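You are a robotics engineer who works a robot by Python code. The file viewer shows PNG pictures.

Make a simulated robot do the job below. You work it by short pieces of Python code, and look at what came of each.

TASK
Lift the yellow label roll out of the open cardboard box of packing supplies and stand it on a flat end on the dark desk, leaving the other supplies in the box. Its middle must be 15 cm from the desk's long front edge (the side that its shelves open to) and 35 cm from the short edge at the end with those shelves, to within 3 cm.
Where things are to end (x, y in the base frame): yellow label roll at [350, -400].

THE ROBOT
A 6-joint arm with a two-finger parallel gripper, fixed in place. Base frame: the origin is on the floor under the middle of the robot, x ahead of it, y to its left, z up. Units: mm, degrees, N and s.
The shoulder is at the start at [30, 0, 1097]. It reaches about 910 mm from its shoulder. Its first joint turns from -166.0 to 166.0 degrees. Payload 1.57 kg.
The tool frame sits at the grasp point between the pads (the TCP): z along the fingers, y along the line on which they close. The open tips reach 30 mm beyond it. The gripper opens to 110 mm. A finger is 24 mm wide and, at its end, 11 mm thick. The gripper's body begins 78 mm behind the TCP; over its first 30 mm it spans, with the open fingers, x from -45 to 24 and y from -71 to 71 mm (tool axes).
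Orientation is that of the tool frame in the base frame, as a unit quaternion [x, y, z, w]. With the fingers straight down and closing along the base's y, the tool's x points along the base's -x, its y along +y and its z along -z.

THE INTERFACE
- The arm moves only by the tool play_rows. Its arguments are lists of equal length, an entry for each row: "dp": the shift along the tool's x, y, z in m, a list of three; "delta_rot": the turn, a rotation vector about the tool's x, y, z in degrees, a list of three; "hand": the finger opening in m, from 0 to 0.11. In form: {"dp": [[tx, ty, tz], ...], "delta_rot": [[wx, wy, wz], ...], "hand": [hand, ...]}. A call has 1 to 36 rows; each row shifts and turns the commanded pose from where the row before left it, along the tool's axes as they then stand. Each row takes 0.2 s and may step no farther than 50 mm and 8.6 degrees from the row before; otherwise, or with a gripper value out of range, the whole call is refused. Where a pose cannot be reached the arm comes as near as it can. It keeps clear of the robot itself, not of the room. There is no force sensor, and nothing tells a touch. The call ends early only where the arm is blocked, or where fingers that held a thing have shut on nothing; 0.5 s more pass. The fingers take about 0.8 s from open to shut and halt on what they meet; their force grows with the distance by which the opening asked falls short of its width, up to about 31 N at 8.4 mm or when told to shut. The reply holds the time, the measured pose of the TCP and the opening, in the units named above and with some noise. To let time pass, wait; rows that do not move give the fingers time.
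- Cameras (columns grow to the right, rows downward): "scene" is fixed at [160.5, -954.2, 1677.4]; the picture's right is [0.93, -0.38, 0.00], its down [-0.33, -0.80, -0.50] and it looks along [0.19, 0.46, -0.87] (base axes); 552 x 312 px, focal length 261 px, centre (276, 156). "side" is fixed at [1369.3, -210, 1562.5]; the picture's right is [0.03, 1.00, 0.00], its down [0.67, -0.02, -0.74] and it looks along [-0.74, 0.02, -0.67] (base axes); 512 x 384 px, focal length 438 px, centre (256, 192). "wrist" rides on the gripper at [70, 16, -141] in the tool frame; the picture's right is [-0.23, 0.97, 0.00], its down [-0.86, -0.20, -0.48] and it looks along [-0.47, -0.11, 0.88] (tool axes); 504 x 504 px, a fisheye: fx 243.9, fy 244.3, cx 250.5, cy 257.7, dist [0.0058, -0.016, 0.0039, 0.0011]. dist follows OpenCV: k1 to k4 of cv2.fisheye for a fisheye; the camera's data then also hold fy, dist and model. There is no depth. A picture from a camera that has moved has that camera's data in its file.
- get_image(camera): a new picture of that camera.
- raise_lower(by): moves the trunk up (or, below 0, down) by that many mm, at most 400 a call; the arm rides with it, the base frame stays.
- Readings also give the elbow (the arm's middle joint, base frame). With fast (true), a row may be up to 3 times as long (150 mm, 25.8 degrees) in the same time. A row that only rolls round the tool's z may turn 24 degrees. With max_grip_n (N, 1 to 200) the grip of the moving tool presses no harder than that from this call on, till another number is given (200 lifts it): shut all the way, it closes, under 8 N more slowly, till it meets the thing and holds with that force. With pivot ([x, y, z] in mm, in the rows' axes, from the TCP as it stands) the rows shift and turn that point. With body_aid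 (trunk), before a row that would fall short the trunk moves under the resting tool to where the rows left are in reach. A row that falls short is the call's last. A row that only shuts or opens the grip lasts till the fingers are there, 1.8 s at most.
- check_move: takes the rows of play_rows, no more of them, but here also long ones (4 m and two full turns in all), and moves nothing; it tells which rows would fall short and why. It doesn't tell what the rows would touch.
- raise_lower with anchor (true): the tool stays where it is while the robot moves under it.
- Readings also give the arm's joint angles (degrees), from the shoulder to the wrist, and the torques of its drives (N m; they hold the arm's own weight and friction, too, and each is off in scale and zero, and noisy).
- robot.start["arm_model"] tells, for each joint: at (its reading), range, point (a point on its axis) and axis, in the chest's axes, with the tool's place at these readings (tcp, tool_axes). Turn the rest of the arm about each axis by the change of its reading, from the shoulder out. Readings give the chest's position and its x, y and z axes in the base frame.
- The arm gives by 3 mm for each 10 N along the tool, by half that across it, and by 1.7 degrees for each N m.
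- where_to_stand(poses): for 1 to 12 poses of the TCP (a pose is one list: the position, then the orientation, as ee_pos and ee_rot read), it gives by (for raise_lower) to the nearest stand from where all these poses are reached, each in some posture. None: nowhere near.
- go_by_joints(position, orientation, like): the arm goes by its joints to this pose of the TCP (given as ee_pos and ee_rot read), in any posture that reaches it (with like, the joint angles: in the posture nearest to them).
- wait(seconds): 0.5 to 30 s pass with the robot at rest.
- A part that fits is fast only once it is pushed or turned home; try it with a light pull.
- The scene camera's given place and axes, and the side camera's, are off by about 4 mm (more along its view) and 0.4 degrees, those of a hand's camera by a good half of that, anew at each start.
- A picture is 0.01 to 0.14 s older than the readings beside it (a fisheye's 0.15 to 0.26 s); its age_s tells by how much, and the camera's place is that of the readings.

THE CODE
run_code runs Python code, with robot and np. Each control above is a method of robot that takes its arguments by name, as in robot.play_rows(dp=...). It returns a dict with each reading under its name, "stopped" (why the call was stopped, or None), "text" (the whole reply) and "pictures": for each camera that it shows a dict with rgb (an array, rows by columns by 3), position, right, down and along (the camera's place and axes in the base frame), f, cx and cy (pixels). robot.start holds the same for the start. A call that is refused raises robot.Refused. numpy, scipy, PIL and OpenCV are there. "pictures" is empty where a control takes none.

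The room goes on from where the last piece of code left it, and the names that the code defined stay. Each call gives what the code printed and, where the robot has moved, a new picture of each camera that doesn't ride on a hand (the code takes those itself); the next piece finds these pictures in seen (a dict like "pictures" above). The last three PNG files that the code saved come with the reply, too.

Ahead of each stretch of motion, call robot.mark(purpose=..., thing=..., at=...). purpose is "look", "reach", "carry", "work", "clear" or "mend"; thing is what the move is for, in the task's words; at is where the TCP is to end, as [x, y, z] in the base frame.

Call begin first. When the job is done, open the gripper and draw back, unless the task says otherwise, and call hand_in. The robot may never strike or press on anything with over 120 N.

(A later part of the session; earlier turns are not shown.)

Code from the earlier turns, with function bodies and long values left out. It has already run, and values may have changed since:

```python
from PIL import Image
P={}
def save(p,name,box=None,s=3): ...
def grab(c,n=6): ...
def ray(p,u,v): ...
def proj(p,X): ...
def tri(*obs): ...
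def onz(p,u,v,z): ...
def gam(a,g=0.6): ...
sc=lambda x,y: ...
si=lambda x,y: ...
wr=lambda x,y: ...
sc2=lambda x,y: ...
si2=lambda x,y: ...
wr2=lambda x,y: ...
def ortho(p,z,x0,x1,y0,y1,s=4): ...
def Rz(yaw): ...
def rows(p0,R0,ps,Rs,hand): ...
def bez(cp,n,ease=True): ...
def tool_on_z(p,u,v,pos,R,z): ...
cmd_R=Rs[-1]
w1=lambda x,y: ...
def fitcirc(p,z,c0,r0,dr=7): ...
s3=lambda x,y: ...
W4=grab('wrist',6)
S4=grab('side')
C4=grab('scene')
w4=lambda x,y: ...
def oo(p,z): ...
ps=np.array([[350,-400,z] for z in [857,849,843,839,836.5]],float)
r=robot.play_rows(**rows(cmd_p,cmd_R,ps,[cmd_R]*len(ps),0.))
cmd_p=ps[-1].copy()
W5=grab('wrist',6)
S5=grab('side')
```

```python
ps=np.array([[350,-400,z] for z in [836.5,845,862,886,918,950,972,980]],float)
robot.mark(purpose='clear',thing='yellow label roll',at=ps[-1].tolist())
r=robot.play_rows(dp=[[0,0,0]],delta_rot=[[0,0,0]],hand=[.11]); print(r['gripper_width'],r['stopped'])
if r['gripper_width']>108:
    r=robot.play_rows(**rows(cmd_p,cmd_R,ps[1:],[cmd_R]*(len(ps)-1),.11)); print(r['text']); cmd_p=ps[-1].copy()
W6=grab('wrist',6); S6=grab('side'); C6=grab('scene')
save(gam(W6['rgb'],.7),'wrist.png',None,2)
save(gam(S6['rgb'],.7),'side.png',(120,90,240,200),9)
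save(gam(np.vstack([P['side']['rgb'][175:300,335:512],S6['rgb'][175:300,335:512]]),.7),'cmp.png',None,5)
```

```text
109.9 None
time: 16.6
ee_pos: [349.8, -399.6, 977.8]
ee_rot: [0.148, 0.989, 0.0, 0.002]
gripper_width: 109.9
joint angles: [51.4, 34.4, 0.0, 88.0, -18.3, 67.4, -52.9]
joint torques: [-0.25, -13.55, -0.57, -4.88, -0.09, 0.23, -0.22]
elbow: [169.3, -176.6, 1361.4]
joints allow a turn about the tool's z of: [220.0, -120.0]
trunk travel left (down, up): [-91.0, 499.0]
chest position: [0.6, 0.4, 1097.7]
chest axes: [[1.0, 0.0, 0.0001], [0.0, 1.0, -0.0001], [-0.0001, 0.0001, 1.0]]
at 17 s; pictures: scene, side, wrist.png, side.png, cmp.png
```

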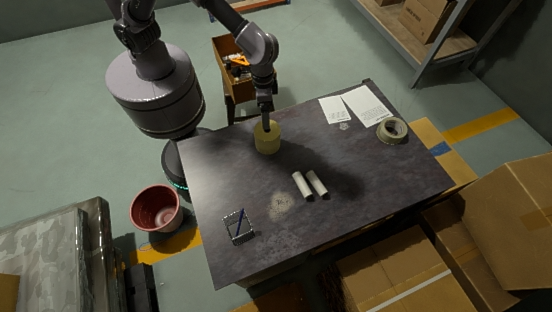

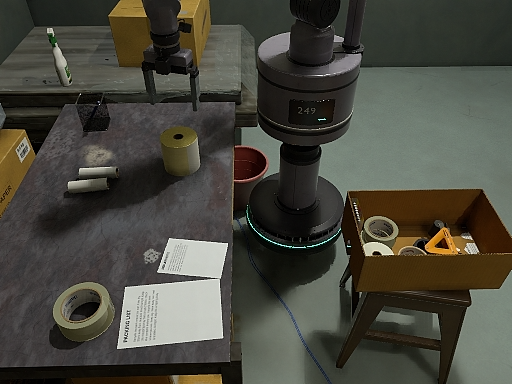

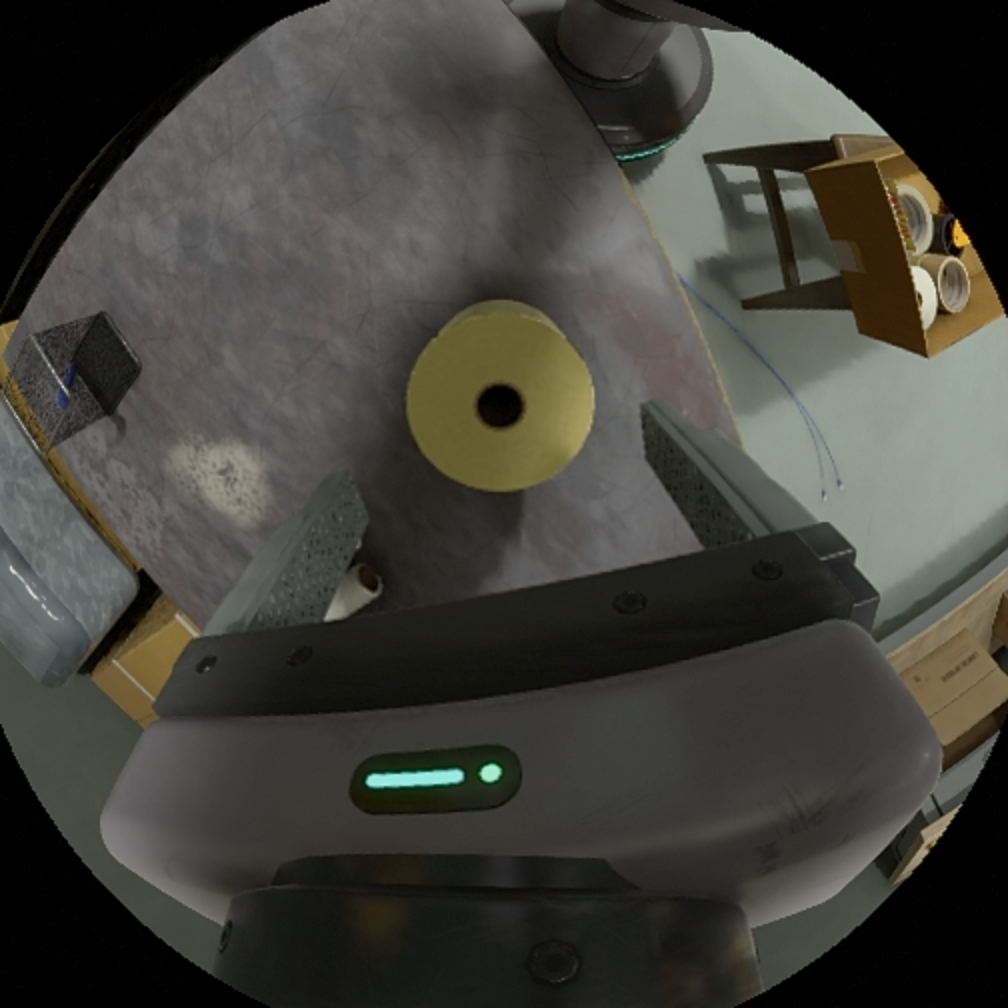

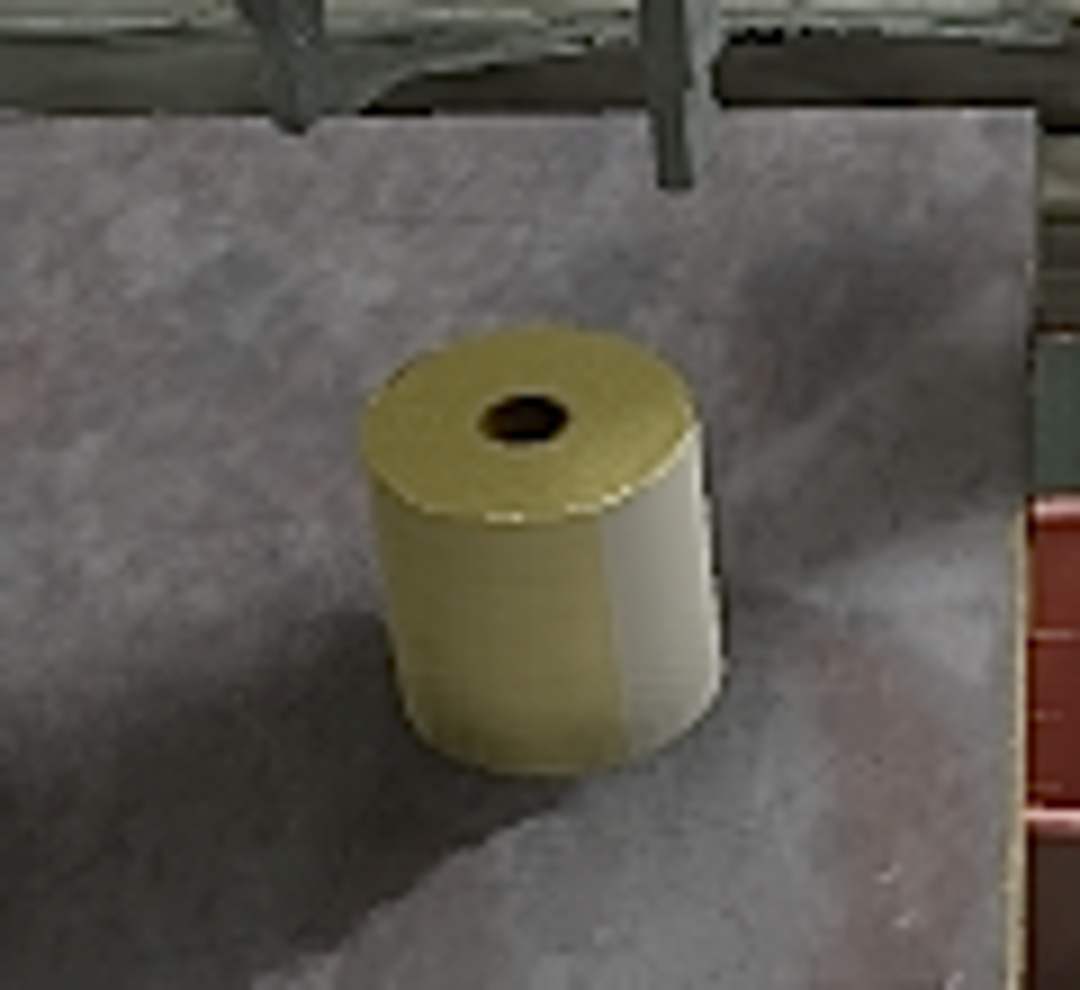

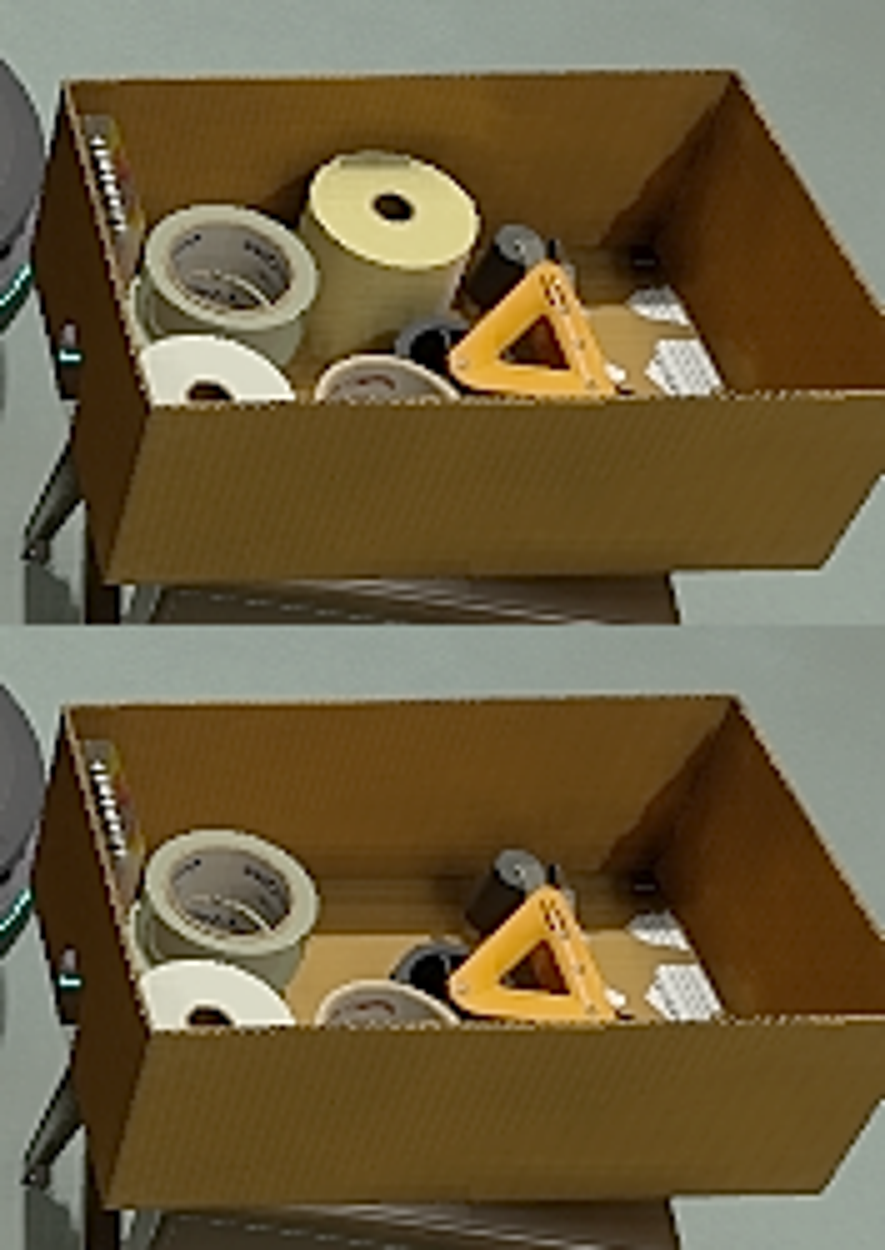

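```python
c,e=tri((S6,120+525/9-.5,90+419/9-.5),(W6,500/2-.5,405/2-.5));print(c,e)
print('front edge',onz(W6,680/2-.5,277/2-.5,750).round(1),'corner',onz(S6,120+1037/9-.5,90+108/9-.5,750).round(1))
```

```text
[ 353.1 -402.4  853.3] [[-0.1, -0.0], [0.1, -0.1]]
front edge [ 354.  -245.7  750. ] corner [  -3.1 -249.9  750. ]
at 17 s; pictures: none, as the robot has not moved
```

Request:
hand_in()

```text
Handed in.
```

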